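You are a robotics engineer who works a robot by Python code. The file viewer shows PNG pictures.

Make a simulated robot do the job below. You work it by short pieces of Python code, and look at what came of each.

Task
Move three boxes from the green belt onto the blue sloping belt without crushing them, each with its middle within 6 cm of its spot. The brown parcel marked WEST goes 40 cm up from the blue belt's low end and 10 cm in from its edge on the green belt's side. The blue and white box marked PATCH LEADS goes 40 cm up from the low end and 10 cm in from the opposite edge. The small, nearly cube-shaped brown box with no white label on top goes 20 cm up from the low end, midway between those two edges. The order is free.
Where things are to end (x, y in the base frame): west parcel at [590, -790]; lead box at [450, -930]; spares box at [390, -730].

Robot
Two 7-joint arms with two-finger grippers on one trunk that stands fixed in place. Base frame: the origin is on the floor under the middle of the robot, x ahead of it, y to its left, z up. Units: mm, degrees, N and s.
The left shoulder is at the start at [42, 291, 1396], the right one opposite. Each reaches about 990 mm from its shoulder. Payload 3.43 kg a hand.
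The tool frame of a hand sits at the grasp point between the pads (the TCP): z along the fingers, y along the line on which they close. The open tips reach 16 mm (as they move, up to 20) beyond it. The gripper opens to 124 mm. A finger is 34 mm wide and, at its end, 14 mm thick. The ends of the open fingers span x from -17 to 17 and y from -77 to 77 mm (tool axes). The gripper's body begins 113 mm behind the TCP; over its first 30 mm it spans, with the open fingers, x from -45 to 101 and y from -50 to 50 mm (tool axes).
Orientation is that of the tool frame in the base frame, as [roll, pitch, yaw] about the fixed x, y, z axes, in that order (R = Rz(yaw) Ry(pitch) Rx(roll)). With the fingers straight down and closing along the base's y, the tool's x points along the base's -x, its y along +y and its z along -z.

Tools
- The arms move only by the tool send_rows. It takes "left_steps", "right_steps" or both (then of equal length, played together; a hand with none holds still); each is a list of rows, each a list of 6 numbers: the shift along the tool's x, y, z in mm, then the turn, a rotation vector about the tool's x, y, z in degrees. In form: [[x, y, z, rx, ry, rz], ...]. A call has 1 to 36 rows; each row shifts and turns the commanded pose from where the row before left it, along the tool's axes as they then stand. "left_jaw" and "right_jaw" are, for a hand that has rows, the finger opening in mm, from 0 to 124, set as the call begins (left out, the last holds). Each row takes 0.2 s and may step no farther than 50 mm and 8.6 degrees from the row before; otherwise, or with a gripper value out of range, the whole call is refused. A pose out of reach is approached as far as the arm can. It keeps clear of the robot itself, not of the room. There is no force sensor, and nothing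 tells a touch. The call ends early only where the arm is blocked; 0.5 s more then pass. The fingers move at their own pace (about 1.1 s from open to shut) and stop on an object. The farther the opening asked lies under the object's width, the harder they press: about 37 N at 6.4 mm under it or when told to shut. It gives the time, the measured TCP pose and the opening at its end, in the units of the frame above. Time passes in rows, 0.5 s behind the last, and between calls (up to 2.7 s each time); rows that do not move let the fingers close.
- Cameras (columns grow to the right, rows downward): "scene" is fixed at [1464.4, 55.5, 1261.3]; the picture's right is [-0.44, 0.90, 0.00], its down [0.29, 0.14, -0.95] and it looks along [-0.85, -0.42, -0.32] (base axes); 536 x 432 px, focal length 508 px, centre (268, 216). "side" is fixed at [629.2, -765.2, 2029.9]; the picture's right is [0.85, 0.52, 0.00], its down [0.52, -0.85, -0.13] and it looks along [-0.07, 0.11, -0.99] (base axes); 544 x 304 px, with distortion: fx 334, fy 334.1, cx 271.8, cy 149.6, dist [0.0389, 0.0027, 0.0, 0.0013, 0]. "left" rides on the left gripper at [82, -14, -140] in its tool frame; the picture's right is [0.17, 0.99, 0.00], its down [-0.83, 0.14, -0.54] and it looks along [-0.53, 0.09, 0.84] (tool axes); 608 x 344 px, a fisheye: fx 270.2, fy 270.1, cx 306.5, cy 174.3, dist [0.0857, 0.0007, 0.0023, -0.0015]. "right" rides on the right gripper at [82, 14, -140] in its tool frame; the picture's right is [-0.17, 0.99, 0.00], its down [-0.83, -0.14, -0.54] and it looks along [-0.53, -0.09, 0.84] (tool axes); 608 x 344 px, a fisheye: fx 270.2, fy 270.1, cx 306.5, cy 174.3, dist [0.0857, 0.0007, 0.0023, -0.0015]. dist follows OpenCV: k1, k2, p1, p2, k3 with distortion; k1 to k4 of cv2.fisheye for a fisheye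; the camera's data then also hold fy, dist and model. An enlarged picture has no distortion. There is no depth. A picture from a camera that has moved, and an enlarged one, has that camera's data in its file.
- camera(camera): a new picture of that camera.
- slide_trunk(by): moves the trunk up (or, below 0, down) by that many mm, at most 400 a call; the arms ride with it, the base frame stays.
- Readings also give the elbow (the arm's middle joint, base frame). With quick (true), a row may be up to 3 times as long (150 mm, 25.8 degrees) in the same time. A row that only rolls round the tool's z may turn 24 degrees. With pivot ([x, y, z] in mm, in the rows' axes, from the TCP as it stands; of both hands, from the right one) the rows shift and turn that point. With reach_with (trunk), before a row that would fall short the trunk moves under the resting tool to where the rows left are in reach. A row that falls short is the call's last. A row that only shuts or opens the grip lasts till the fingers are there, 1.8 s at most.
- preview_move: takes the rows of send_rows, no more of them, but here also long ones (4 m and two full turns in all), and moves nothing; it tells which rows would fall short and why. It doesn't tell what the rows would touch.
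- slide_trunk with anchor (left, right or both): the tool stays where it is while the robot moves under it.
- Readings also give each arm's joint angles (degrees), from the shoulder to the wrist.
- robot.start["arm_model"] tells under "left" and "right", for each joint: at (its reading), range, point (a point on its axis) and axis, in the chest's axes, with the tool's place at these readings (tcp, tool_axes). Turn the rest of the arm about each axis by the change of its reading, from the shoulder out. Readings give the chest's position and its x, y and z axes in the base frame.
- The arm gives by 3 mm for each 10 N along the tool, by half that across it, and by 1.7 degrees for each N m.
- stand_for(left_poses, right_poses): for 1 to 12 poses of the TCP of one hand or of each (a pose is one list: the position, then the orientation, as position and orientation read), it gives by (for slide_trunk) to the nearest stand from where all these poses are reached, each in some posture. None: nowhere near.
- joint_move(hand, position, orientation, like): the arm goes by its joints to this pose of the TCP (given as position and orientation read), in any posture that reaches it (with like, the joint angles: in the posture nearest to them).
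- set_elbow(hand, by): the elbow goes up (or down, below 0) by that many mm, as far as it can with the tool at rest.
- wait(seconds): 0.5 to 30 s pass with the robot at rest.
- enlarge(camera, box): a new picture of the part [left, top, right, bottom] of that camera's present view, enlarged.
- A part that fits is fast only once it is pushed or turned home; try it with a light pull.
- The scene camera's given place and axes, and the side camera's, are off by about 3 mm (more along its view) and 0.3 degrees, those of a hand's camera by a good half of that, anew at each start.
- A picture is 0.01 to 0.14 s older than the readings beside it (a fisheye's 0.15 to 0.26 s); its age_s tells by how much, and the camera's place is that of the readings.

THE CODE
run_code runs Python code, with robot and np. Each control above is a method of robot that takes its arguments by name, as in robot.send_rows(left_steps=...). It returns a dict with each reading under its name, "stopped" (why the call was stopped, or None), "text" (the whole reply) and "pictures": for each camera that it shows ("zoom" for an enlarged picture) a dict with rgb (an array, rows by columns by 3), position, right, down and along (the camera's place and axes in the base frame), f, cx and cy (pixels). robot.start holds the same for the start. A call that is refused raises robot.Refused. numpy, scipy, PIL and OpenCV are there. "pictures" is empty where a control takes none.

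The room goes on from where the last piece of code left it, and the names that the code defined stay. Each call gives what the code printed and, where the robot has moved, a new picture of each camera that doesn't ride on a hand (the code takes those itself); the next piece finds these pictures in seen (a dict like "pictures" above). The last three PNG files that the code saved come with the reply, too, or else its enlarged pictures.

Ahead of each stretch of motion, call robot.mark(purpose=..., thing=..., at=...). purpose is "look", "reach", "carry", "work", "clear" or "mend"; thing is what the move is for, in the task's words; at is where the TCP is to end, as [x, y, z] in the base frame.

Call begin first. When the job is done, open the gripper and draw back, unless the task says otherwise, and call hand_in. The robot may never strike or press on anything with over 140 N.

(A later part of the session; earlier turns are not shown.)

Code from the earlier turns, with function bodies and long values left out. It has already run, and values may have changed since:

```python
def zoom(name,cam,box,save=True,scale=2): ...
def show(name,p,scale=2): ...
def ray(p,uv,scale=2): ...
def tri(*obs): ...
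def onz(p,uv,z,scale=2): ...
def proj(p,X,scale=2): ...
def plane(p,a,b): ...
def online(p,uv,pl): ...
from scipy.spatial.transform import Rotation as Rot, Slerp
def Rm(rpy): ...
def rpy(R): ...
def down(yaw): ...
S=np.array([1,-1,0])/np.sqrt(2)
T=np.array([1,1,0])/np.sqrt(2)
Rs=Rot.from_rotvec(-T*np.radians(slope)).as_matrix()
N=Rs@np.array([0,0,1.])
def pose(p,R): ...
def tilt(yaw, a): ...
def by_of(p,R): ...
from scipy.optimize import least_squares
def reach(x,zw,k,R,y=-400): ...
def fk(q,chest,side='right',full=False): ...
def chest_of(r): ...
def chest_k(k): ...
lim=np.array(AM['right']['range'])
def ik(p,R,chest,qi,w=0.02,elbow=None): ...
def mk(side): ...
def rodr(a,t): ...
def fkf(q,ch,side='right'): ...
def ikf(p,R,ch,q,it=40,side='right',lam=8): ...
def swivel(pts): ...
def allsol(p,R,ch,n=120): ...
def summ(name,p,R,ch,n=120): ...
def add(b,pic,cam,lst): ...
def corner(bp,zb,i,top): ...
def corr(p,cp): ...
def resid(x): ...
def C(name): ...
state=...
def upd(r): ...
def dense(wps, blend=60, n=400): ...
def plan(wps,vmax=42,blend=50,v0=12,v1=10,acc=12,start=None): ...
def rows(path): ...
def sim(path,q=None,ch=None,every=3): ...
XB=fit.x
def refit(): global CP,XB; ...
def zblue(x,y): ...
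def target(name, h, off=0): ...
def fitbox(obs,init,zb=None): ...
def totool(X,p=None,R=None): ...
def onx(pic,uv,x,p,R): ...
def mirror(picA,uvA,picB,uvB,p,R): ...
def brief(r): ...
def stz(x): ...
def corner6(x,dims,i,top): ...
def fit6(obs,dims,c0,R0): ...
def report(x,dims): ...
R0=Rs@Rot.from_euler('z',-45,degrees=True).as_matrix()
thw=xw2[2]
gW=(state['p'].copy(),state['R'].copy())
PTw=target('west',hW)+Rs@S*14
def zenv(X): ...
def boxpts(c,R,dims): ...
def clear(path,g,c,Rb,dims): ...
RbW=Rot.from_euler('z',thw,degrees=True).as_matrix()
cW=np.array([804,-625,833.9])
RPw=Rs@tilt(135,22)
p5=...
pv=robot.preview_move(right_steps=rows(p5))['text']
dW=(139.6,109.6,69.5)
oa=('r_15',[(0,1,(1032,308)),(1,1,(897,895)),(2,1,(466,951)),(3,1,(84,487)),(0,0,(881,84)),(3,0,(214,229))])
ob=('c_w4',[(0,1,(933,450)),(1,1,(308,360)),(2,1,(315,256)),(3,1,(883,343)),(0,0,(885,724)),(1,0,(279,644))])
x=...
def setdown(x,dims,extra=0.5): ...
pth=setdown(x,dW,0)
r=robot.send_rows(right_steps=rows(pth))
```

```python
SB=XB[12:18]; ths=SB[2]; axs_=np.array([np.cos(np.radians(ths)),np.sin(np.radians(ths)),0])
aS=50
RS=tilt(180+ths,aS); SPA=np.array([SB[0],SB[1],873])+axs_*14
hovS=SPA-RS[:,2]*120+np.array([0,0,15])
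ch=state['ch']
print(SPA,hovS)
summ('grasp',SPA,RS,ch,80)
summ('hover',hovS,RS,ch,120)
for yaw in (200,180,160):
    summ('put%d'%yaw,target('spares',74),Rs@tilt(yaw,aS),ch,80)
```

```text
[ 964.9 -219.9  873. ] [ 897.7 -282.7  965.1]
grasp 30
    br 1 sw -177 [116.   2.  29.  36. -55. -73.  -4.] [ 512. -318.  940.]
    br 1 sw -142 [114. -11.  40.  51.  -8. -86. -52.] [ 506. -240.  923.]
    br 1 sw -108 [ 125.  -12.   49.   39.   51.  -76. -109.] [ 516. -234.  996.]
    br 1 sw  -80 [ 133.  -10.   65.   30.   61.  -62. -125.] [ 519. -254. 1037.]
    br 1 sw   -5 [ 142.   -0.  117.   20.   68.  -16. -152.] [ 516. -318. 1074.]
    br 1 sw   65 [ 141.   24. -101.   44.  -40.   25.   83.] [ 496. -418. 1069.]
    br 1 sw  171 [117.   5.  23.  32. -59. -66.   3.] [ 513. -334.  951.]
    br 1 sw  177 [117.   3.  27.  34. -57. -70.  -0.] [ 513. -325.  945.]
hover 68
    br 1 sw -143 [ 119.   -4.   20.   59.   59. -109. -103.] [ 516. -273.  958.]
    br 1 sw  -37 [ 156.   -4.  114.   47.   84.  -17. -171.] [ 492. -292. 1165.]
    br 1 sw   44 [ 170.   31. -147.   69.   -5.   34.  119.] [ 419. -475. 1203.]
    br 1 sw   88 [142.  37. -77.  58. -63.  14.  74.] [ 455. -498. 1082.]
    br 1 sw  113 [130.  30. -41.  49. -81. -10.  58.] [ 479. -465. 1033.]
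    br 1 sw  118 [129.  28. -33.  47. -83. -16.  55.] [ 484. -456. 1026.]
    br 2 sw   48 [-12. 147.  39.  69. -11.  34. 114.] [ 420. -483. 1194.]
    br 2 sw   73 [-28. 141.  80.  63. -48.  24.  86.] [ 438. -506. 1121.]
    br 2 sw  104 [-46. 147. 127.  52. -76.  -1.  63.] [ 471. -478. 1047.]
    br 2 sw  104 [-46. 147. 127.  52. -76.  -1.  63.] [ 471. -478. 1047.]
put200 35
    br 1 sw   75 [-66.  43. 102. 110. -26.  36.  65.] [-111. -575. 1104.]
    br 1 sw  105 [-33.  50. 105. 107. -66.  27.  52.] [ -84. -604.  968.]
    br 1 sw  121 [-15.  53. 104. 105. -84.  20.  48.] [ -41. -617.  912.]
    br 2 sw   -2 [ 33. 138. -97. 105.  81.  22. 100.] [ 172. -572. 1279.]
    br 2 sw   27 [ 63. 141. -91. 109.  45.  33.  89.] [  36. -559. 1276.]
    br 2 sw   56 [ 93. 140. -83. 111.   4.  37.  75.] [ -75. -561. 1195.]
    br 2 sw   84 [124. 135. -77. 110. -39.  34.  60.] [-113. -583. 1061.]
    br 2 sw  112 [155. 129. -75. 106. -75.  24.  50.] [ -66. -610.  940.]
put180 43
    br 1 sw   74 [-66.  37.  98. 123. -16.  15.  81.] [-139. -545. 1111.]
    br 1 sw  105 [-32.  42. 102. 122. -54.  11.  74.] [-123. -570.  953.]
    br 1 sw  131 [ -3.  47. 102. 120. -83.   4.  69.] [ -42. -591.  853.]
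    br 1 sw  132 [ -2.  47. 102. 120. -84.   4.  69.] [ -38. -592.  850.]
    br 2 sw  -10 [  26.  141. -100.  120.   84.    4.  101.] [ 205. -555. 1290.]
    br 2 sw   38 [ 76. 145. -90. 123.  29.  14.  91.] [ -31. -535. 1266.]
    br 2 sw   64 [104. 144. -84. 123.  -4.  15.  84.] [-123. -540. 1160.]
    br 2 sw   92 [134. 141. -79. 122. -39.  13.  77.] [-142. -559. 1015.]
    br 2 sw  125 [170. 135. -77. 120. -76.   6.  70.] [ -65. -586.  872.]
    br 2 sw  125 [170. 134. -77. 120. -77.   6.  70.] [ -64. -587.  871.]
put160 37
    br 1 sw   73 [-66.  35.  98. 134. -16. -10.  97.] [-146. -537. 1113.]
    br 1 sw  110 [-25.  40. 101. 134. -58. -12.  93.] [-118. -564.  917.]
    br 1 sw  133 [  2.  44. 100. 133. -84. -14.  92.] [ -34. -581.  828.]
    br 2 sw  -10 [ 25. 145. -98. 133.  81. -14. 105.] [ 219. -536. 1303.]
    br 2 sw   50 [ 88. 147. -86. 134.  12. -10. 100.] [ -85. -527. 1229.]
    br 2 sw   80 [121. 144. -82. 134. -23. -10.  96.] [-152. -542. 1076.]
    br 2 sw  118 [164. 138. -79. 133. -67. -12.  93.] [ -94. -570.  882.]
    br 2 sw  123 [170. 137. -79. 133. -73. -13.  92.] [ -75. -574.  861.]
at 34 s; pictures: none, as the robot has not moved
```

```python
def iksw(p,R,ch,qi,sw):
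    def f(q):
        t,Rt,pts,_=fkf(q,ch)
        return np.concatenate([t-p,Rot.from_matrix(Rt@R.T).as_rotvec()*300,[swivel(pts)-sw]])
    s=least_squares(f,np.clip(qi,lim[:,0]+.1,lim[:,1]-.1),bounds=(lim[:,0],lim[:,1])); return s.x,np.linalg.norm(s.fun)
def segd(a,b,c,d):
    u=np.linspace(0,1,30)[:,None]; A=a+u*(b-a); Bq=c+np.linspace(0,1,120)[:,None]*(d-c)
    return np.linalg.norm(A[:,None]-Bq[None],axis=2).min()
GA,GB=np.array([394,-396,933.]),np.array([812,20,933.])
def guard(pts): return round(min(segd(pts[1],pts[3],GA,GB),segd(pts[3],pts[4],GA,GB),segd(pts[4],pts[6],GA,GB)))
def jsim(qa,qb,n=10):
    for u in np.linspace(0,1,n+1):
        q=qa+(qb-qa)*u; t,Rt,pts,_=fkf(q,ch)
        low=min((t+Rt@np.array(v))[2] for v in [(17,77,20),(17,-77,20),(-17,77,20),(-17,-77,20),(101,14,-113),(101,14,-155)])
        print('%.1f'%u,t.round(0),rpy(Rt).round(0),'low',round(low),'elbow',pts[3].round(0),'guard',guard(pts))
pp,RR=state['p'],state['R']
upW=pp+N*60-RR[:,2]*20
pu=plan([(upW,RR)])
qa=sim(pu,every=10)
qh,e=iksw(hovS,RS,ch,np.array([155,34,-110,66,-35,27,95.]),62); print(qh,e)
jsim(qa,qh)
q=qh
for p,R in plan([(SPA,RS)],start=(hovS,RS)):
    q,e,pts=ikf(p,R,ch,q); print(p.round(0),q.round(0),round(e,1),pts[3].round(0),guard(pts))
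```

```text
0 [ 594. -796.  961.] [ 40. 116.   5.  90. -66.  -4. 141.] err 0.0 elbow [ 173. -635. 1188.]
5 [ 573. -776. 1034.] [ 45. 122.   7.  89. -73.   2. 141.] err 0.1 elbow [ 157. -616. 1224.]
[ 159.6   37.5 -118.6   66.4  -32.9   29.7   97.8] 5.490897862721596e-13
0.0 [ 573. -776. 1034.] [180.  39. 135.] low 1008 elbow [ 157. -616. 1224.] guard 286
0.1 [ 553. -806.  969.] [169.  34. 129.] low 931 elbow [ 129. -645. 1170.] guard 286
0.2 [ 560. -803.  897.] [160.  29. 127.] low 849 elbow [ 124. -665. 1111.] guard 283
0.3 [ 595. -769.  833.] [152.  25. 129.] low 777 elbow [ 141. -674. 1056.] guard 274
0.4 [ 649. -709.  788.] [145.  23. 134.] low 726 elbow [ 177. -674. 1012.] guard 259
0.5 [ 710. -631.  769.] [140.  24. 142.] low 703 elbow [ 227. -664.  986.] guard 237
0.6 [ 769. -544.  776.] [137.  29. 152.] low 709 elbow [ 284. -645.  981.] guard 209
0.7 [ 818. -458.  803.] [138.  35. 164.] low 739 elbow [ 339. -618.  999.] guard 180
0.8 [ 855. -382.  845.] [144.  42. 178.] low 789 elbow [ 385. -584. 1036.] guard 161
0.9 [ 881. -322.  900.] [ 158.   49. -162.] low 856 elbow [ 416. -545. 1090.] guard 163
1.0 [ 898. -283.  965.] [-180.   50. -137.] low 939 elbow [ 428. -502. 1154.] guard 187
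[ 898. -283.  965.] [ 160.   37. -119.   66.  -33.   30.   98.] 0.0 [ 428. -502. 1154.] 187
[ 904. -277.  957.] [ 158.   37. -119.   65.  -32.   29.   98.] 0.2 [ 433. -497. 1150.] 183
[ 915. -266.  941.] [ 156.   35. -118.   63.  -31.   29.   98.] 0.0 [ 445. -485. 1140.] 175
[ 933. -250.  917.] [ 153.   31. -118.   59.  -29.   29.   98.] 0.0 [ 462. -466. 1125.] 162
[ 949. -234.  894.] [ 149.   28. -118.   54.  -27.   29.   98.] 0.0 [ 477. -445. 1110.] 149
[ 960. -224.  880.] [ 147.   25. -118.   50.  -26.   30.   98.] 0.0 [ 486. -429. 1098.] 141
[ 965. -220.  873.] [ 146.   24. -118.   49.  -25.   30.   98.] 0.2 [ 490. -421. 1093.] 138
at 34 s; pictures: none, as the robot has not moved
```

```python
def chest_d(d):
    pit=41.95+0.0683*d
    return np.array([120.3+0.265*d,0.7,1031.2-d]),Rot.from_euler('y',pit,degrees=True).as_matrix()
lim2=lim.copy()
def best_j2(p,R,ch):
    out=[]
    for sw in (50,60,70,80,90):
        def f(q):
            t,Rt,pts,_=fkf(q,ch)
            return np.concatenate([t-p,Rot.from_matrix(Rt@R.T).as_rotvec()*300,[swivel(pts)-sw]])
        s=least_squares(f,np.array([-30,145,70,55,-35,25,90.]))
        q=s.x; pts=fkf(q,ch)[2]
        out.append('sw%d j1 %.0f j2 %.1f j5 %.0f g%d e%.0f'%(sw,q[0],q[1],q[4],guard(pts),np.linalg.norm(s.fun)))
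    return out
for d in (-40,0,40):
  for a in (50,55,60,65):
    for off in (0,14):
        p=np.array([SB[0],SB[1],877])+axs_*off
        print(d,a,off,best_j2(p,tilt(180+ths,a),chest_d(d))[1:4])
```

```text
-40 50 0 ['sw60 j1 -41 j2 154.7 j5 -28 g160 e0', 'sw70 j1 -47 j2 155.2 j5 -43 g142 e0', 'sw80 j1 -52 j2 158.2 j5 -56 g126 e0']
-40 50 14 ['sw60 j1 -43 j2 157.8 j5 -32 g153 e0', 'sw70 j1 -50 j2 161.1 j5 -53 g134 e1', 'sw80 j1 -54 j2 163.0 j5 -61 g123 e4']
-40 55 0 ['sw60 j1 -41 j2 151.7 j5 -16 g160 e0', 'sw70 j1 -46 j2 150.7 j5 -29 g143 e0', 'sw80 j1 -51 j2 151.5 j5 -41 g125 e0']
-40 55 14 ['sw60 j1 -42 j2 154.2 j5 -17 g155 e0', 'sw70 j1 -47 j2 153.7 j5 -31 g138 e0', 'sw80 j1 -52 j2 155.2 j5 -44 g122 e0']
-40 60 0 ['sw60 j1 -41 j2 149.7 j5 -5 g158 e0', 'sw70 j1 -46 j2 148.0 j5 -18 g142 e0', 'sw80 j1 -52 j2 147.9 j5 -30 g123 e0']
-40 60 14 ['sw60 j1 -42 j2 152.1 j5 -6 g153 e0', 'sw70 j1 -47 j2 150.6 j5 -19 g137 e0', 'sw80 j1 -52 j2 150.8 j5 -31 g119 e0']
-40 65 0 ['sw60 j1 -42 j2 148.5 j5 4 g154 e0', 'sw70 j1 -47 j2 146.2 j5 -8 g139 e0', 'sw80 j1 -53 j2 145.5 j5 -20 g121 e0']
-40 65 14 ['sw60 j1 -43 j2 150.8 j5 4 g148 e0', 'sw70 j1 -48 j2 148.7 j5 -9 g133 e0', 'sw80 j1 -53 j2 148.1 j5 -21 g116 e0']
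0 50 0 ['sw60 j1 -34 j2 153.0 j5 -30 g137 e0', 'sw70 j1 -40 j2 153.0 j5 -44 g120 e0', 'sw80 j1 -45 j2 154.8 j5 -55 g104 e0']
0 50 14 ['sw60 j1 -36 j2 155.8 j5 -32 g132 e0', 'sw70 j1 -41 j2 156.9 j5 -48 g116 e0', 'sw80 j1 -48 j2 163.5 j5 -66 g99 e0']
0 55 0 ['sw60 j1 -33 j2 150.0 j5 -18 g138 e0', 'sw70 j1 -39 j2 148.9 j5 -31 g121 e0', 'sw80 j1 -45 j2 149.3 j5 -43 g103 e0']
0 55 14 ['sw60 j1 -34 j2 152.3 j5 -19 g133 e0', 'sw70 j1 -40 j2 151.6 j5 -33 g116 e0', 'sw80 j1 -45 j2 152.5 j5 -45 g99 e0']
0 60 0 ['sw60 j1 -33 j2 148.0 j5 -8 g137 e0', 'sw70 j1 -39 j2 146.1 j5 -20 g121 e0', 'sw80 j1 -45 j2 145.8 j5 -32 g103 e0']
0 60 14 ['sw60 j1 -34 j2 150.1 j5 -9 g132 e0', 'sw70 j1 -40 j2 148.5 j5 -21 g116 e0', 'sw80 j1 -46 j2 148.5 j5 -33 g98 e0']
0 65 0 ['sw60 j1 -34 j2 146.6 j5 1 g135 e0', 'sw70 j1 -40 j2 144.1 j5 -11 g120 e0', 'sw80 j1 -46 j2 143.3 j5 -23 g102 e0']
0 65 14 ['sw60 j1 -35 j2 148.7 j5 1 g129 e0', 'sw70 j1 -41 j2 146.4 j5 -11 g114 e0', 'sw80 j1 -47 j2 145.7 j5 -23 g96 e0']
40 50 0 ['sw60 j1 -27 j2 151.9 j5 -32 g113 e0', 'sw70 j1 -33 j2 151.8 j5 -46 g95 e0', 'sw80 j1 -38 j2 153.3 j5 -57 g79 e0']
40 50 14 ['sw60 j1 -29 j2 154.6 j5 -34 g108 e0', 'sw70 j1 -34 j2 155.3 j5 -49 g92 e0', 'sw80 j1 -40 j2 158.0 j5 -62 g78 e0']
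40 55 0 ['sw60 j1 -26 j2 148.9 j5 -20 g115 e0', 'sw70 j1 -32 j2 147.6 j5 -33 g97 e0', 'sw80 j1 -38 j2 148.0 j5 -45 g79 e0']
40 55 14 ['sw60 j1 -27 j2 151.1 j5 -21 g109 e0', 'sw70 j1 -33 j2 150.2 j5 -35 g92 e0', 'sw80 j1 -39 j2 151.0 j5 -47 g75 e0']
40 60 0 ['sw60 j1 -26 j2 146.7 j5 -10 g115 e0', 'sw70 j1 -32 j2 144.7 j5 -23 g99 e0', 'sw80 j1 -38 j2 144.3 j5 -35 g81 e0']
40 60 14 ['sw60 j1 -27 j2 148.8 j5 -11 g109 e0', 'sw70 j1 -33 j2 147.0 j5 -24 g93 e0', 'sw80 j1 -39 j2 146.9 j5 -36 g75 e0']
40 65 0 ['sw60 j1 -26 j2 145.2 j5 -1 g113 e0', 'sw70 j1 -32 j2 142.6 j5 -14 g99 e0', 'sw80 j1 -39 j2 141.6 j5 -25 g83 e0']
40 65 14 ['sw60 j1 -27 j2 147.2 j5 -2 g107 e0', 'sw70 j1 -33 j2 144.8 j5 -14 g92 e0', 'sw80 j1 -40 j2 144.0 j5 -26 g75 e0']
at 34 s; pictures: none, as the robot has not moved
```

```python
def segpts(qa,qb,n=8):
    return [fkf(qa+(qb-qa)*u,ch) for u in np.linspace(0,1,n+1)]
pa,Ra=fkf(qa,ch)[:2]
def cost(x,qa,pb,Rb_):
    qv,qb=x[:7],x[7:]
    A=segpts(qa,qv); Bq=segpts(qv,qb); r=[]
    d=(pb-pa)/np.linalg.norm(pb-pa)
    sl=Slerp([0,1],Rot.from_matrix([Ra,Rb_]))
    for t,Rt,pts,_ in A+Bq:
        u=np.clip((t-pa)@d/np.linalg.norm(pb-pa),0,1); dev=t-(pa+u*(pb-pa))
        r+=list(dev*[.5,.5,.4])+[2*min(0,dev[2]+10)]+list(Rot.from_matrix(Rt@sl(u).as_matrix().T).as_rotvec(degrees=True)*0.8)
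    t,Rt,pts,_=Bq[-1]
    r+=list((t-pb)*30)+list(Rot.from_matrix(Rt@Rb_.T).as_rotvec()*9000)+[3*max(0,swivel(pts)-72)]
    r+=list(0.25*(qv-qa))+list(0.25*(qb-qv))
    return np.array(r)
lo=np.tile(lim[:,0]+4,2);hi=np.tile(lim[:,1]-4,2)
for init in ([110,95,-35,90,-75,0,110],[140,80,-70,90,-60,10,100]):
    s=least_squares(cost,np.concatenate([init,qh]),bounds=(lo,hi),args=(qa,hovS,RS),max_nfev=40)
    print(s.cost,s.x[:7],s.x[7:])
qv,qb=s.x[:7],s.x[7:]
jsim(qa,qv,6); jsim(qv,qb,6)
```

```text
3379.4507970415743 [112.5  87.8 -23.  103.2 -80.  -12.2 116.2] [151.2  38.6 -99.   62.7 -48.6  23.6  85.6]
3379.450783819032 [112.5  87.8 -23.  103.2 -80.  -12.2 116.2] [151.2  38.6 -99.   62.7 -48.6  23.6  85.6]
0.0 [ 573. -776. 1034.] [180.  39. 135.] low 1008 elbow [ 157. -616. 1224.] guard 286
0.2 [ 553. -786. 1030.] [175.  41. 134.] low 999 elbow [ 125. -636. 1190.] guard 288
0.3 [ 549. -784. 1022.] [171.  42. 135.] low 987 elbow [ 107. -652. 1151.] guard 288
0.5 [ 558. -769. 1018.] [167.  45. 137.] low 980 elbow [ 105. -663. 1112.] guard 286
0.7 [ 579. -744. 1024.] [165.  48. 140.] low 984 elbow [ 116. -671. 1077.] guard 281
0.8 [ 606. -708. 1042.] [164.  53. 146.] low 1004 elbow [ 139. -675. 1051.] guard 274
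1.0 [ 633. -665. 1076.] [166.  59. 155.] low 1042 elbow [ 170. -674. 1037.] guard 264
0.0 [ 633. -665. 1076.] [166.  59. 155.] low 1042 elbow [ 170. -674. 1037.] guard 264
0.2 [ 702. -599. 1031.] [158.  55. 160.] low 990 elbow [ 226. -665. 1024.] guard 243
0.3 [ 761. -524.  999.] [155.  52. 169.] low 954 elbow [ 282. -647. 1022.] guard 218
0.5 [ 807. -447.  977.] [155.  51. 179.] low 931 elbow [ 334. -621. 1033.] guard 192
0.7 [ 844. -378.  963.] [ 159.   51. -169.] low 921 elbow [ 378. -588. 1054.] guard 171
0.8 [ 873. -322.  958.] [ 167.   51. -154.] low 922 elbow [ 414. -549. 1083.] guard 162
1.0 [ 898. -283.  965.] [-180.   50. -137.] low 939 elbow [ 439. -506. 1119.] guard 166
at 34 s; pictures: none, as the robot has not moved
```

```python
pp,RR=state['p'],state['R']
upW=pp+N*78-RR[:,2]*18
robot.mark(purpose='clear',thing='brown parcel marked WEST',at=[float(round(v)) for v in upW])
pu=plan([(upW,RR)],v0=8,v1=12,acc=10)
pv=robot.preview_move(right_steps=rows(pu))['text'];print(pv); assert pv=='every row is in reach'
r=robot.send_rows(right_steps=[[0]*6,[0]*6]+rows(pu),right_jaw=124); brief(r)
zoom('c_w6','scene',[55,135,165,224])
show('r17',robot.camera(camera='right')['pictures']['right'])
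ch=state['ch']; qa=state['q'].copy(); pa,Ra=fkf(qa,ch)[:2]; print('model',pa)
hovS=SPA-RS[:,2]*120+np.array([0,0,30])
s=least_squares(cost,np.concatenate([qv,qb]),bounds=(lo,hi),args=(qa,hovS,RS),max_nfev=40)
qv,qb=s.x[:7],s.x[7:]; print(qv,qb)
jsim(qa,qv,6); jsim(qv,qb,6)
```

```text
every row is in reach
{'time': 36.6, 'stopped': None, 'right_position': [571.8, -769.5, 1049.0], 'right_orientation': [179.9, 39.3, 134.9], 'right_width': 123.9, 'right_joint angles': [45.6, 126.4, 3.3, 90.0, -69.5, 6.4, 143.2], 'right_elbow': [150.2, -600.2, 1246.2], 'chest position': [121.2, 1.2, 1029.1]}
model [ 571.9 -768.6 1049.9]
[110.9  87.5 -18.3 102.8 -80.  -11.  115.2] [152.7  37.9 -98.6  61.4 -50.4  24.5  85.2]
0.0 [ 572. -769. 1050.] [-180.   40.  135.] low 1024 elbow [ 154. -598. 1247.] guard 287
0.2 [ 552. -780. 1045.] [175.  41. 134.] low 1014 elbow [ 119. -623. 1210.] guard 288
0.3 [ 547. -779. 1038.] [170.  43. 134.] low 1002 elbow [ 101. -644. 1166.] guard 288
0.5 [ 557. -765. 1034.] [166.  45. 136.] low 995 elbow [  98. -659. 1122.] guard 286
0.7 [ 578. -739. 1040.] [163.  49. 140.] low 999 elbow [ 111. -669. 1082.] guard 282
0.8 [ 605. -704. 1060.] [161.  55. 145.] low 1021 elbow [ 137. -674. 1052.] guard 274
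1.0 [ 632. -659. 1096.] [163.  61. 154.] low 1061 elbow [ 172. -674. 1035.] guard 262
0.0 [ 632. -659. 1096.] [163.  61. 154.] low 1061 elbow [ 172. -674. 1035.] guard 262
0.2 [ 702. -596. 1049.] [156.  56. 159.] low 1007 elbow [ 229. -665. 1021.] guard 241
0.3 [ 761. -520. 1015.] [152.  53. 168.] low 969 elbow [ 285. -646. 1020.] guard 215
0.5 [ 808. -443.  992.] [153.  52. 178.] low 946 elbow [ 337. -619. 1032.] guard 189
0.7 [ 844. -374.  977.] [ 157.   52. -169.] low 934 elbow [ 382. -585. 1055.] guard 169
0.8 [ 873. -319.  972.] [ 167.   52. -154.] low 936 elbow [ 417. -545. 1087.] guard 161
1.0 [ 898. -283.  980.] [-180.   50. -137.] low 954 elbow [ 440. -501. 1125.] guard 168
at 37 s; pictures: scene, side, c_w6.png, r17.png
```

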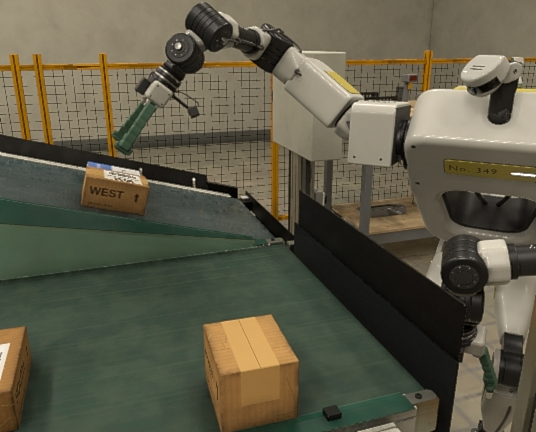

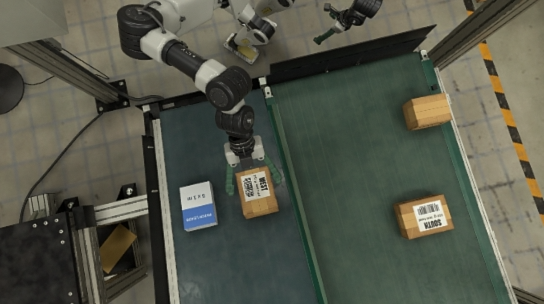

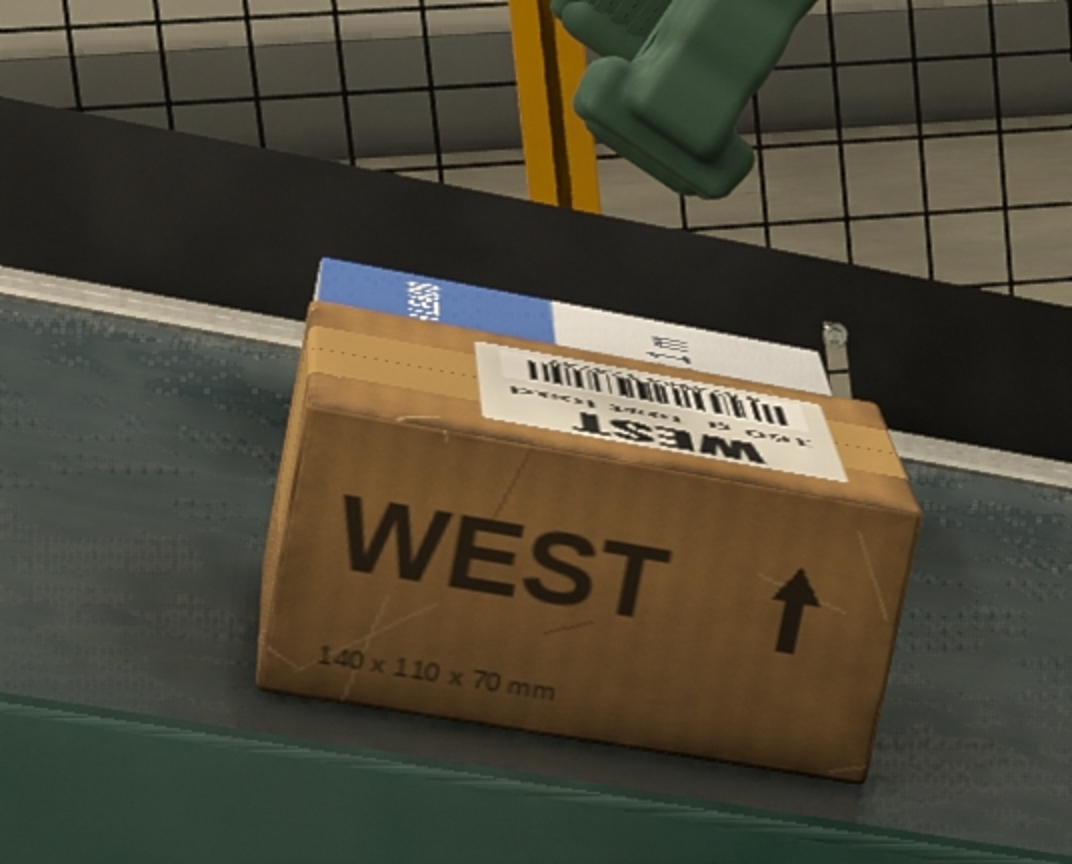

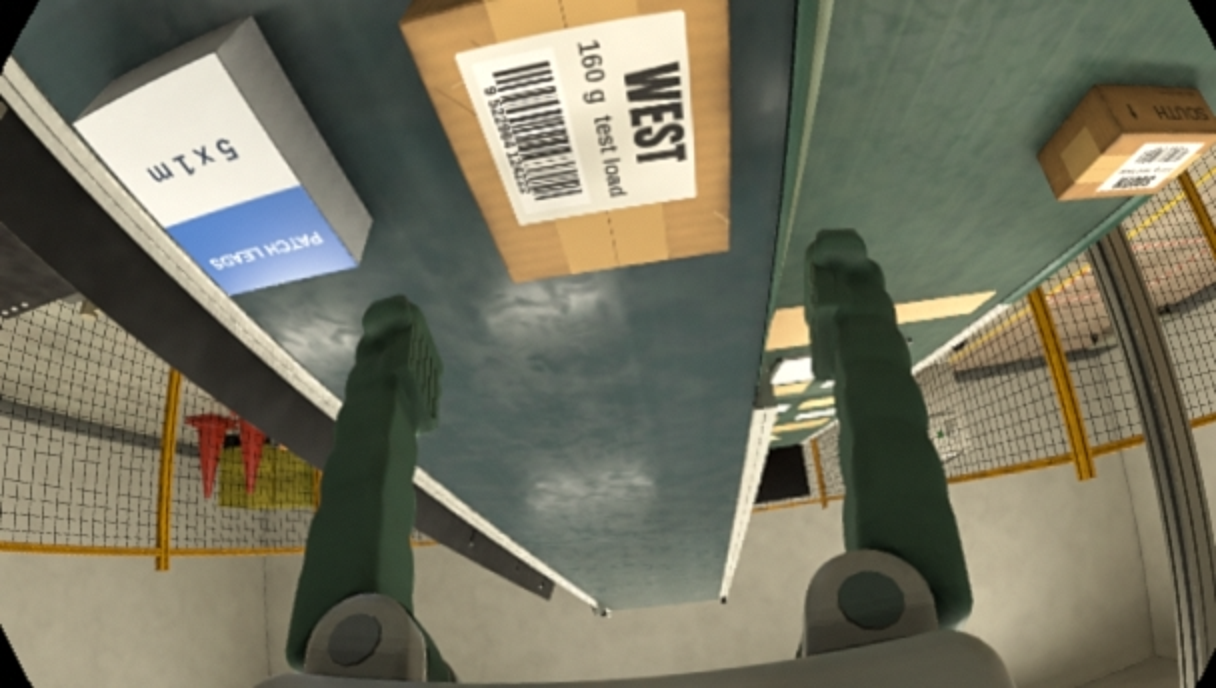

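```python
robot.mark(purpose='reach',thing='small, nearly cube-shaped brown box (spares box)',at=[float(round(v)) for v in SPA])
tv,Rv=fkf(qv,ch)[:2]
r=robot.joint_move(hand='right',position=[float(v) for v in tv],orientation=[float(v) for v in rpy(Rv)],like=[float(v) for v in qv]); brief(r)
ch=state['ch']
jsim(state['q'],qb,6)
if r['stopped'] is None and np.abs(state['q']-qv).max()<8:
    r=robot.joint_move(hand='right',position=[float(v) for v in hovS],orientation=[float(v) for v in rpy(RS)],like=[float(v) for v in qb]); brief(r)
    show('r18',robot.camera(camera='right')['pictures']['right'])
```

```text
{'time': 39.1, 'stopped': None, 'right_position': [633.1, -658.7, 1096.1], 'right_orientation': [163.3, 61.7, 154.3], 'right_width': 123.9, 'right_joint angles': [78.8, 104.1, -5.2, 106.1, -58.3, -2.0, 121.8], 'right_elbow': [106.9, -668.1, 1107.7], 'chest position': [120.5, -0.2, 1029.9]}
0.0 [ 632. -660. 1095.] [163.  62. 154.] low 1059 elbow [ 106. -665. 1108.] guard 285
0.2 [ 675. -652. 1018.] [148.  55. 148.] low 972 elbow [ 148. -676. 1045.] guard 271
0.3 [ 734. -596.  960.] [141.  51. 151.] low 906 elbow [ 211. -670. 1005.] guard 246
0.5 [ 792. -509.  929.] [139.  50. 162.] low 874 elbow [ 284. -647.  994.] guard 211
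0.7 [ 839. -415.  924.] [145.  51. 177.] low 872 elbow [ 354. -610. 1014.] guard 175
0.8 [ 872. -335.  941.] [ 159.   52. -161.] low 899 elbow [ 408. -560. 1061.] guard 155
1.0 [ 897. -284.  982.] [-180.   50. -137.] low 956 elbow [ 439. -503. 1126.] guard 169
at 39 s; pictures: scene, side
```

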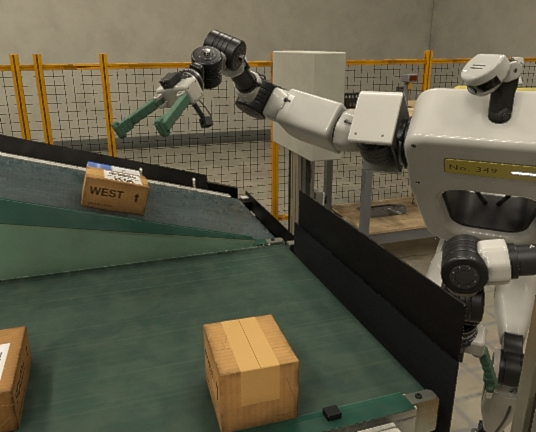

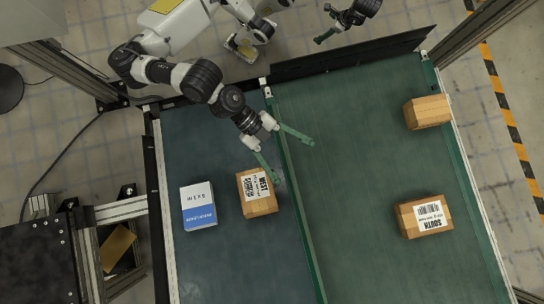

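```python
def obb(X,c,R,dims):
    l=np.abs(R.T@(X-c))-np.array(dims)/2
    return np.linalg.norm(np.maximum(l,0))
Rslope=Rs@Rot.from_euler('z',-45,degrees=True).as_matrix()
BOX={'west':(np.array([590,-791,930.]),Rslope,(140,110,70)),'lead':(np.array([448,-929,914.]),Rslope,(140,100,40)),
     'spares':(np.array([SB[0],SB[1],844]),Rot.from_euler('z',ths,degrees=True).as_matrix(),(120,100,90))}
HP=np.array([(x,y,20) for x in(-17,17) for y in(-77,-62,62,77)]+[(x,y,-40) for x in(-12,12) for y in(-72,72)]+[(x,y,-113) for x in(-45,45) for y in(-50,50)]+[(101,14,-113),(101,14,-160),(101,30,-130),(101,0,-130)])
def handclear(t,Rt,skip=()):
    X=t+HP@Rt.T
    d={k:min(obb(x,*b) for x in X) for k,b in BOX.items() if k not in skip}
    d['belt']=min(x[2]-zenv(x) for x in X); return d
def jcheck(qa,qb,skip=()):
    m={};zmin=1e9;g=1e9;ez=1e9
    for u in np.linspace(0,1,25):
        t,Rt,pts,_=fkf(qa+(qb-qa)*u,ch); zmin=min(zmin,t[2]); g=min(g,guard(pts)); ez=min(ez,pts[3][2])
        for k,v in handclear(t,Rt,skip).items(): m[k]=round(min(m.get(k,1e9),v))
    return 'zmin %.0f guard %d elbow z %.0f'%(zmin,g,ez),m
for hz in (30,10):
  hv=SPA-RS[:,2]*120+np.array([0,0,hz])
  for sw in (50,60,70,80,90,100):
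    qq,e=iksw(hv,RS,ch,qb,sw); print(hv.round(0),sw,qq.round(0),round(e,1),*jcheck(state['q'],qq))
```

```text
[ 898. -283.  980.] 50 [ 168.   33. -138.   68.  -15.   35.  112.] 0.0 zmin 907 guard 168 elbow z 996 {'west': 53, 'lead': 226, 'spares': 19, 'belt': 47}
[ 898. -283.  980.] 60 [ 162.   36. -121.   66.  -32.   32.  100.] 0.0 zmin 915 guard 166 elbow z 997 {'west': 51, 'lead': 222, 'spares': 38, 'belt': 36}
[ 898. -283.  980.] 70 [ 155.   38. -105.   63.  -46.   27.   89.] 0.0 zmin 920 guard 158 elbow z 995 {'west': 46, 'lead': 220, 'spares': 51, 'belt': 26}
[ 898. -283.  980.] 80 [148.  37. -88.  59. -58.  20.  79.] 0.0 zmin 925 guard 146 elbow z 990 {'west': 43, 'lead': 216, 'spares': 60, 'belt': 19}
[ 898. -283.  980.] 90 [142.  36. -72.  55. -67.  12.  71.] 0.0 zmin 932 guard 132 elbow z 984 {'west': 43, 'lead': 213, 'spares': 64, 'belt': 28}
[ 898. -283.  980.] 100 [137.  33. -57.  51. -75.   2.  64.] 0.0 zmin 940 guard 117 elbow z 977 {'west': 40, 'lead': 212, 'spares': 66, 'belt': 24}
[ 898. -283.  960.] 50 [ 167.   34. -138.   69.  -14.   33.  111.] 0.0 zmin 897 guard 166 elbow z 995 {'west': 52, 'lead': 226, 'spares': 11, 'belt': 38}
[ 898. -283.  960.] 60 [ 161.   37. -122.   67.  -30.   30.  100.] 0.0 zmin 906 guard 165 elbow z 996 {'west': 50, 'lead': 222, 'spares': 29, 'belt': 35}
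[ 898. -283.  960.] 70 [ 154.   39. -105.   64.  -43.   26.   90.] 0.0 zmin 911 guard 157 elbow z 994 {'west': 45, 'lead': 220, 'spares': 40, 'belt': 25}
[ 898. -283.  960.] 80 [147.  38. -89.  61. -55.  19.  80.] 0.0 zmin 917 guard 145 elbow z 989 {'west': 42, 'lead': 216, 'spares': 46, 'belt': 33}
[ 898. -283.  960.] 90 [140.  37. -73.  57. -65.  12.  72.] 0.0 zmin 922 guard 129 elbow z 983 {'west': 43, 'lead': 214, 'spares': 48, 'belt': 26}
[ 898. -283.  960.] 100 [135.  34. -58.  54. -73.   3.  65.] 0.0 zmin 929 guard 113 elbow z 975 {'west': 41, 'lead': 212, 'spares': 49, 'belt': 22}
at 39 s; pictures: none, as the robot has not moved
```

```python
hovS=SPA-RS[:,2]*120+np.array([0,0,8])
qq,e=iksw(hovS,RS,ch,qb,72); print(hovS,qq,*jcheck(state['q'],qq))
r=robot.joint_move(hand='right',position=[float(v) for v in hovS],orientation=[float(v) for v in rpy(RS)],like=[float(v) for v in qq]); brief(r)
show('r18',robot.camera(camera='right')['pictures']['right'])
zoom('r_18','right',[220,10,400,190])
```

```text
[ 897.7 -282.7  958.1] [ 152.2   38.8 -102.2   64.   -45.7   24.3   87.6] zmin 911 guard 155 elbow z 993 {'west': 45, 'lead': 219, 'spares': 40, 'belt': 26}
{'time': 43.6, 'stopped': None, 'right_position': [897.5, -281.0, 957.4], 'right_orientation': [-179.9, 50.0, -136.9], 'right_width': 123.9, 'right_joint angles': [151.7, 38.8, -101.2, 63.8, -46.4, 23.9, 87.1], 'right_elbow': [439.0, -507.6, 1119.1], 'chest position': [120.7, -0.0, 1029.4]}
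at 44 s; pictures: scene, side, r18.png, r_18.png
```

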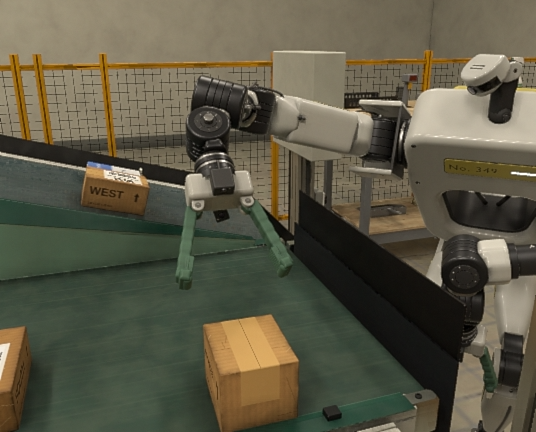

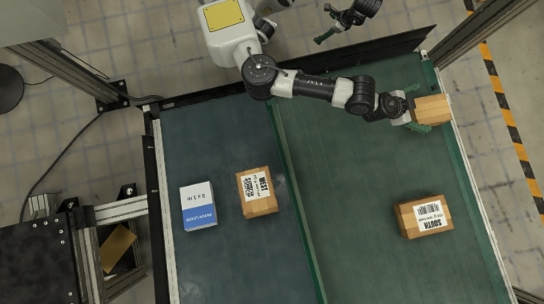

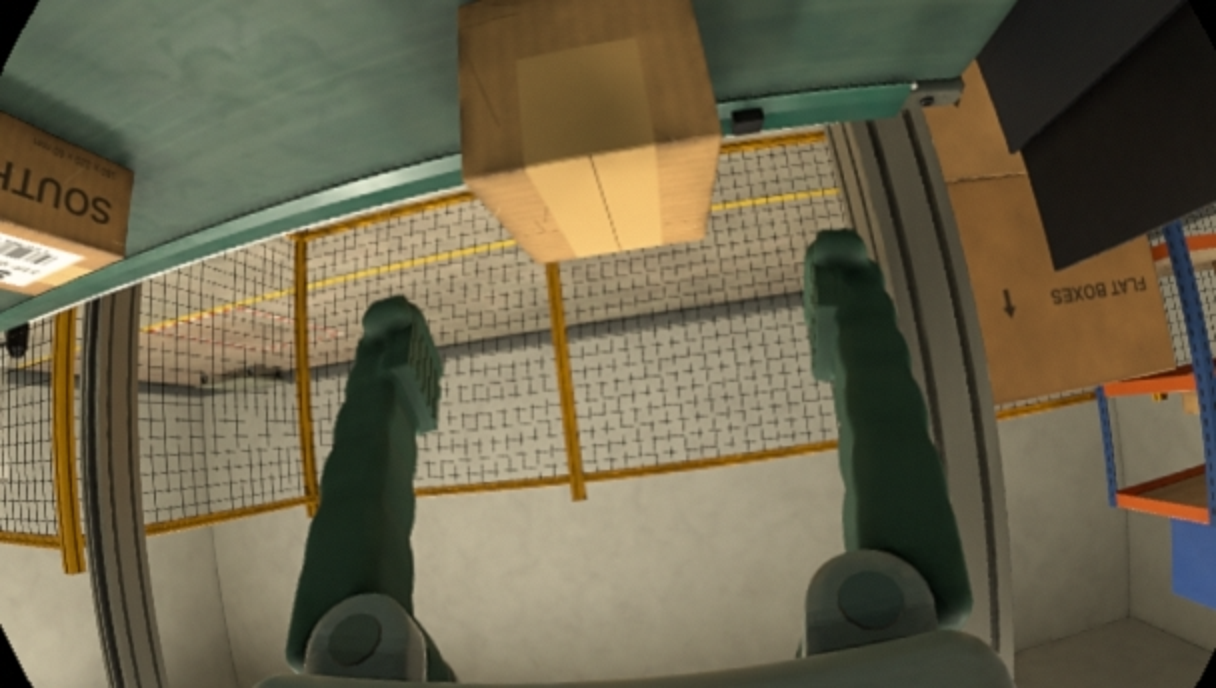

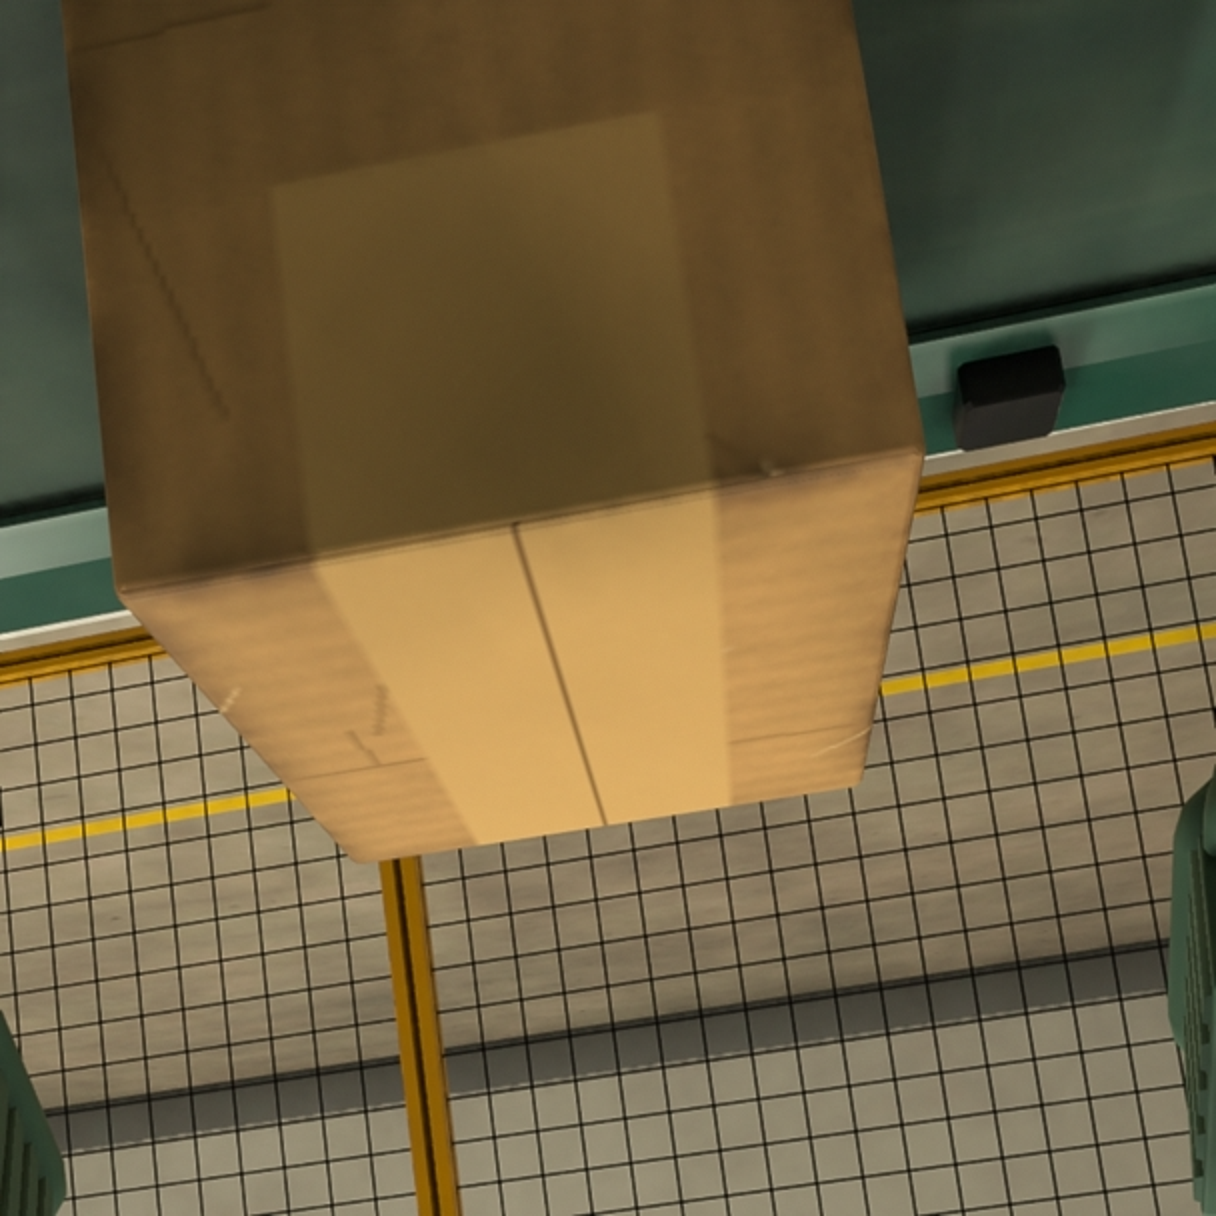

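```python
ch=state['ch']
os_=('r_18',[(0,1,(925,453)),(1,1,(862,785)),(2,1,(357,865)),(3,1,(117,594))])
xs2,f=fitbox([os_],[955,-229.5,43,119.5,99.5,89]); print(xs2,f)
xs,f=fit6([os_],(119.5,99.5,89),np.array([955,-229.5,843.5]),Rot.from_euler('z',43,degrees=True).as_matrix()); print(xs[:3],rpy(Rot.from_rotvec(xs[3:]).as_matrix()))
SPA=np.array([xs2[0],xs2[1],873.5])+axs_*14
p6=plan([(SPA,RS)],v0=12,v1=6,acc=8,vmax=32)
lift=SPA+np.array([-22,-20,65])
p7=plan([(SPA+[-3,-3,25],RS),(lift,RS)],start=(SPA,RS),v0=6,acc=9,v1=15,blend=15)
print(robot.preview_move(right_steps=rows(p6)+rows(p7))['text'])
q=state['q']
for p,R in p6+p7:
    q,e,pts=ikf(p,R,ch,q); print(p.round(0),q.round(0),round(e,1),pts[3].round(0),guard(pts))
ql=q.copy()
for yaw in (200,180,165):
    RPs=Rs@tilt(yaw,aS); d=Rs@np.array([np.cos(np.radians(yaw-180)),np.sin(np.radians(yaw-180)),0])
    PTs=target('spares',74)+d*14
    p8=plan([(np.array([850,-320,1000]),tilt(218,aS)),(PTs+N*65+[70,70,0],Rs@tilt(yaw+4,aS)),(PTs+N*50,RPs),(PTs+N*17,RPs)],start=(lift,RS),v0=15,v1=8,vmax=45)
    allr=rows(p6)+rows(p7)+rows(p8)
    print(yaw,len(allr),robot.preview_move(right_steps=allr[:36])['text'])
    q=sim(p8,ql,every=2)
```

```text
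[ 954.3 -230.    43.2] [ 4.1 -0.   1.9  1.7 -1.5  2.4 -3.7  3.3]
[ 955.7 -228.8  842.3] [ 0.1 -0.1 43.2]
every row is in reach
[ 898. -281.  957.] [ 152.   39. -101.   64.  -46.   24.   87.] 0.0 [ 438. -508. 1118.] 165
[ 904. -275.  950.] [ 151.   38. -101.   63.  -46.   24.   87.] 0.1 [ 444. -502. 1114.] 161
[ 914. -266.  937.] [ 149.   36. -101.   61.  -44.   24.   87.] 0.0 [ 452. -491. 1108.] 154
[ 928. -253.  919.] [ 147.   33. -102.   57.  -43.   24.   87.] 0.0 [ 465. -475. 1099.] 145
[ 943. -240.  900.] [ 145.   30. -102.   53.  -41.   24.   86.] 0.0 [ 478. -455. 1089.] 135
[ 954. -230.  886.] [ 144.   27. -103.   49.  -39.   25.   86.] 0.0 [ 487. -438. 1080.] 129
[ 962. -223.  877.] [ 143.   25. -103.   46.  -39.   26.   85.] 0.0 [ 492. -426. 1075.] 125
[ 965. -220.  874.] [ 142.   24. -104.   45.  -38.   26.   85.] 0.1 [ 495. -421. 1072.] 123
[ 965. -220.  874.] [ 142.   24. -104.   45.  -38.   26.   85.] 0.1 [ 495. -421. 1072.] 123
[ 964. -221.  879.] [ 143.   24. -104.   45.  -39.   27.   85.] 0.0 [ 494. -421. 1075.] 125
[ 962. -223.  891.] [ 144.   25. -104.   45.  -40.   27.   85.] 0.1 [ 492. -423. 1083.] 130
[ 956. -228.  910.] [ 146.   26. -104.   47.  -41.   27.   86.] 0.0 [ 487. -431. 1094.] 137
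[ 948. -236.  928.] [ 147.   28. -103.   49.  -43.   27.   86.] 0.0 [ 480. -441. 1104.] 144
[ 943. -240.  938.] [ 149.   29. -103.   51.  -44.   27.   86.] 0.1 [ 476. -448. 1110.] 149
200 32 every row is in reach
0 [ 943. -240.  938.] [ 149.   29. -103.   51.  -44.   27.   86.] err 0.1 elbow [ 476. -448. 1110.]
2 [ 914. -265.  957.] [ 151.   35. -101.   61.  -46.   23.   89.] err 0.0 elbow [ 451. -488. 1119.]
4 [ 857. -314.  991.] [156.  47. -99.  76. -51.  18.  92.] err 0.0 elbow [ 399. -550. 1129.]
6 [ 788. -370.  997.] [160.  60. -98.  91. -54.  13.  94.] err 0.0 elbow [ 331. -609. 1116.]
8 [ 718. -426.  994.] [164.  73. -97. 104. -58.  10.  94.] err 0.0 elbow [ 258. -650. 1088.]
10 [ 648. -482.  990.] [169.  86. -95. 112. -65.  10.  90.] err 0.0 elbow [ 185. -673. 1049.]
12 [ 579. -538.  987.] [170.  98. -89. 117. -72.  12.  84.] err 0.0 elbow [ 118. -676. 1003.]
14 [ 509. -594.  983.] [170. 109. -80. 118. -80.  15.  76.] err 0.1 elbow [  59. -666.  963.]
16 [ 442. -652.  977.] [166. 118. -72. 115. -84.  19.  65.] err 0.0 elbow [   4. -646.  941.]
18 [ 394. -707.  959.] [161. 124. -69. 107. -84.  22.  55.] err 0.0 elbow [ -35. -628.  936.]
20 [ 394. -716.  935.] [161. 125. -73. 106. -82.  21.  52.] err 0.1 elbow [ -41. -622.  927.]
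180 32 every row is in reach
0 [ 943. -240.  938.] [ 149.   29. -103.   51.  -44.   27.   86.] err 0.1 elbow [ 476. -448. 1110.]
2 [ 914. -265.  957.] [ 151.   35. -101.   61.  -46.   23.   89.] err 0.0 elbow [ 451. -488. 1119.]
4 [ 856. -314.  992.] [156.  47. -99.  76. -51.  18.  93.] err 0.0 elbow [ 398. -550. 1129.]
6 [ 788. -371.  997.] [160.  61. -97.  93. -54.  10.  98.] err 0.0 elbow [ 328. -611. 1114.]
8 [ 718. -428.  994.] [164.  74. -97. 108. -59.   4. 101.] err 0.0 elbow [ 254. -652. 1086.]
10 [ 649. -484.  991.] [169.  87. -94. 118. -65.   0. 102.] err 0.0 elbow [ 181. -673. 1046.]
12 [ 579. -541.  988.] [170.  99. -88. 126. -72.  -1. 100.] err 0.0 elbow [ 111. -676.  999.]
14 [ 510. -598.  984.] [170. 111. -80. 130. -78.   1.  96.] err 0.0 elbow [  46. -661.  953.]
16 [ 443. -657.  978.] [170. 122. -73. 128. -81.   4.  88.] err 0.0 elbow [  -9. -634.  915.]
18 [ 395. -711.  960.] [170. 129. -71. 121. -82.   6.  77.] err 0.0 elbow [ -41. -611.  891.]
20 [ 395. -721.  936.] [170. 131. -75. 120. -78.   5.  73.] err 0.0 elbow [ -51. -601.  881.]
165 32 every row is in reach
0 [ 943. -240.  938.] [ 149.   29. -103.   51.  -44.   27.   86.] err 0.1 elbow [ 476. -448. 1110.]
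2 [ 914. -265.  957.] [ 151.   35. -101.   61.  -46.   23.   89.] err 0.0 elbow [ 451. -488. 1119.]
4 [ 856. -315.  992.] [156.  47. -99.  76. -51.  17.  93.] err 0.0 elbow [ 398. -551. 1129.]
6 [ 787. -372.  997.] [160.  61. -97.  95. -55.   7. 100.] err 0.0 elbow [ 327. -612. 1113.]
8 [ 718. -429.  994.] [164.  74. -96. 111. -59.  -2. 107.] err 0.0 elbow [ 254. -652. 1086.]
10 [ 649. -486.  991.] [169.  86. -94. 122. -67.  -7. 111.] err 0.0 elbow [ 184. -673. 1049.]
12 [ 579. -543.  988.] [170.  98. -88. 131. -75. -10. 114.] err 0.0 elbow [ 118. -676. 1004.]
14 [ 510. -601.  985.] [170. 110. -79. 137. -81. -10. 113.] err 0.0 elbow [  54. -664.  960.]
16 [ 443. -660.  979.] [170. 121. -73. 137. -83.  -9. 107.] err 0.0 elbow [  -7. -636.  917.]
18 [ 395. -715.  960.] [170. 130. -72. 131. -80.  -6.  94.] err 0.1 elbow [ -48. -604.  885.]
20 [ 394. -725.  936.] [170. 133. -76. 130. -76.  -8.  90.] err 0.0 elbow [ -60. -592.  873.]
at 44 s; pictures: scene, side
```

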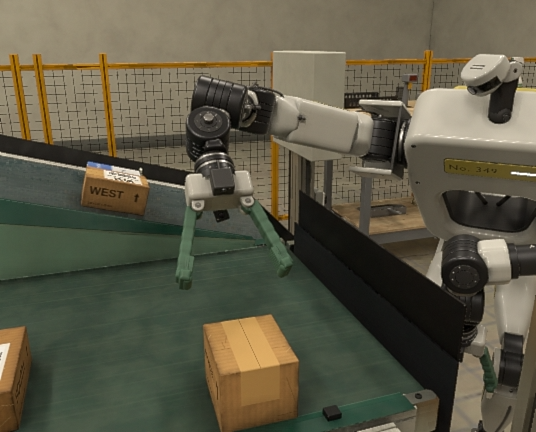

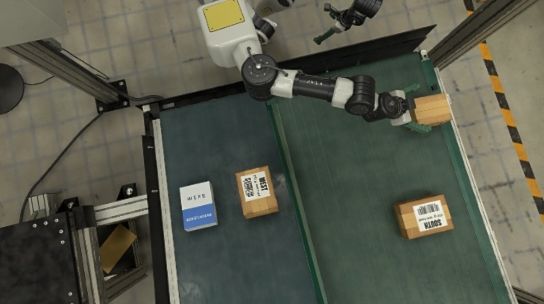

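```python
r=robot.send_rows(right_steps=rows(p6)); brief(r); print(SPA)
zoom('r_19','right',[140,0,460,260])
zoom('c_s2','scene',[170,270,340,407])
```

```text
{'time': 45.4, 'stopped': None, 'right_position': [963.6, -222.2, 874.1], 'right_orientation': [-180.0, 50.0, -136.9], 'right_width': 123.9, 'right_joint angles': [141.6, 24.3, -102.2, 44.4, -39.6, 26.0, 83.8], 'right_elbow': [493.9, -416.9, 1073.8], 'chest position': [120.6, 0.1, 1029.5]}
[ 964.6 -220.5  873.5]
at 45 s; pictures: scene, side, r_19.png, c_s2.png
```

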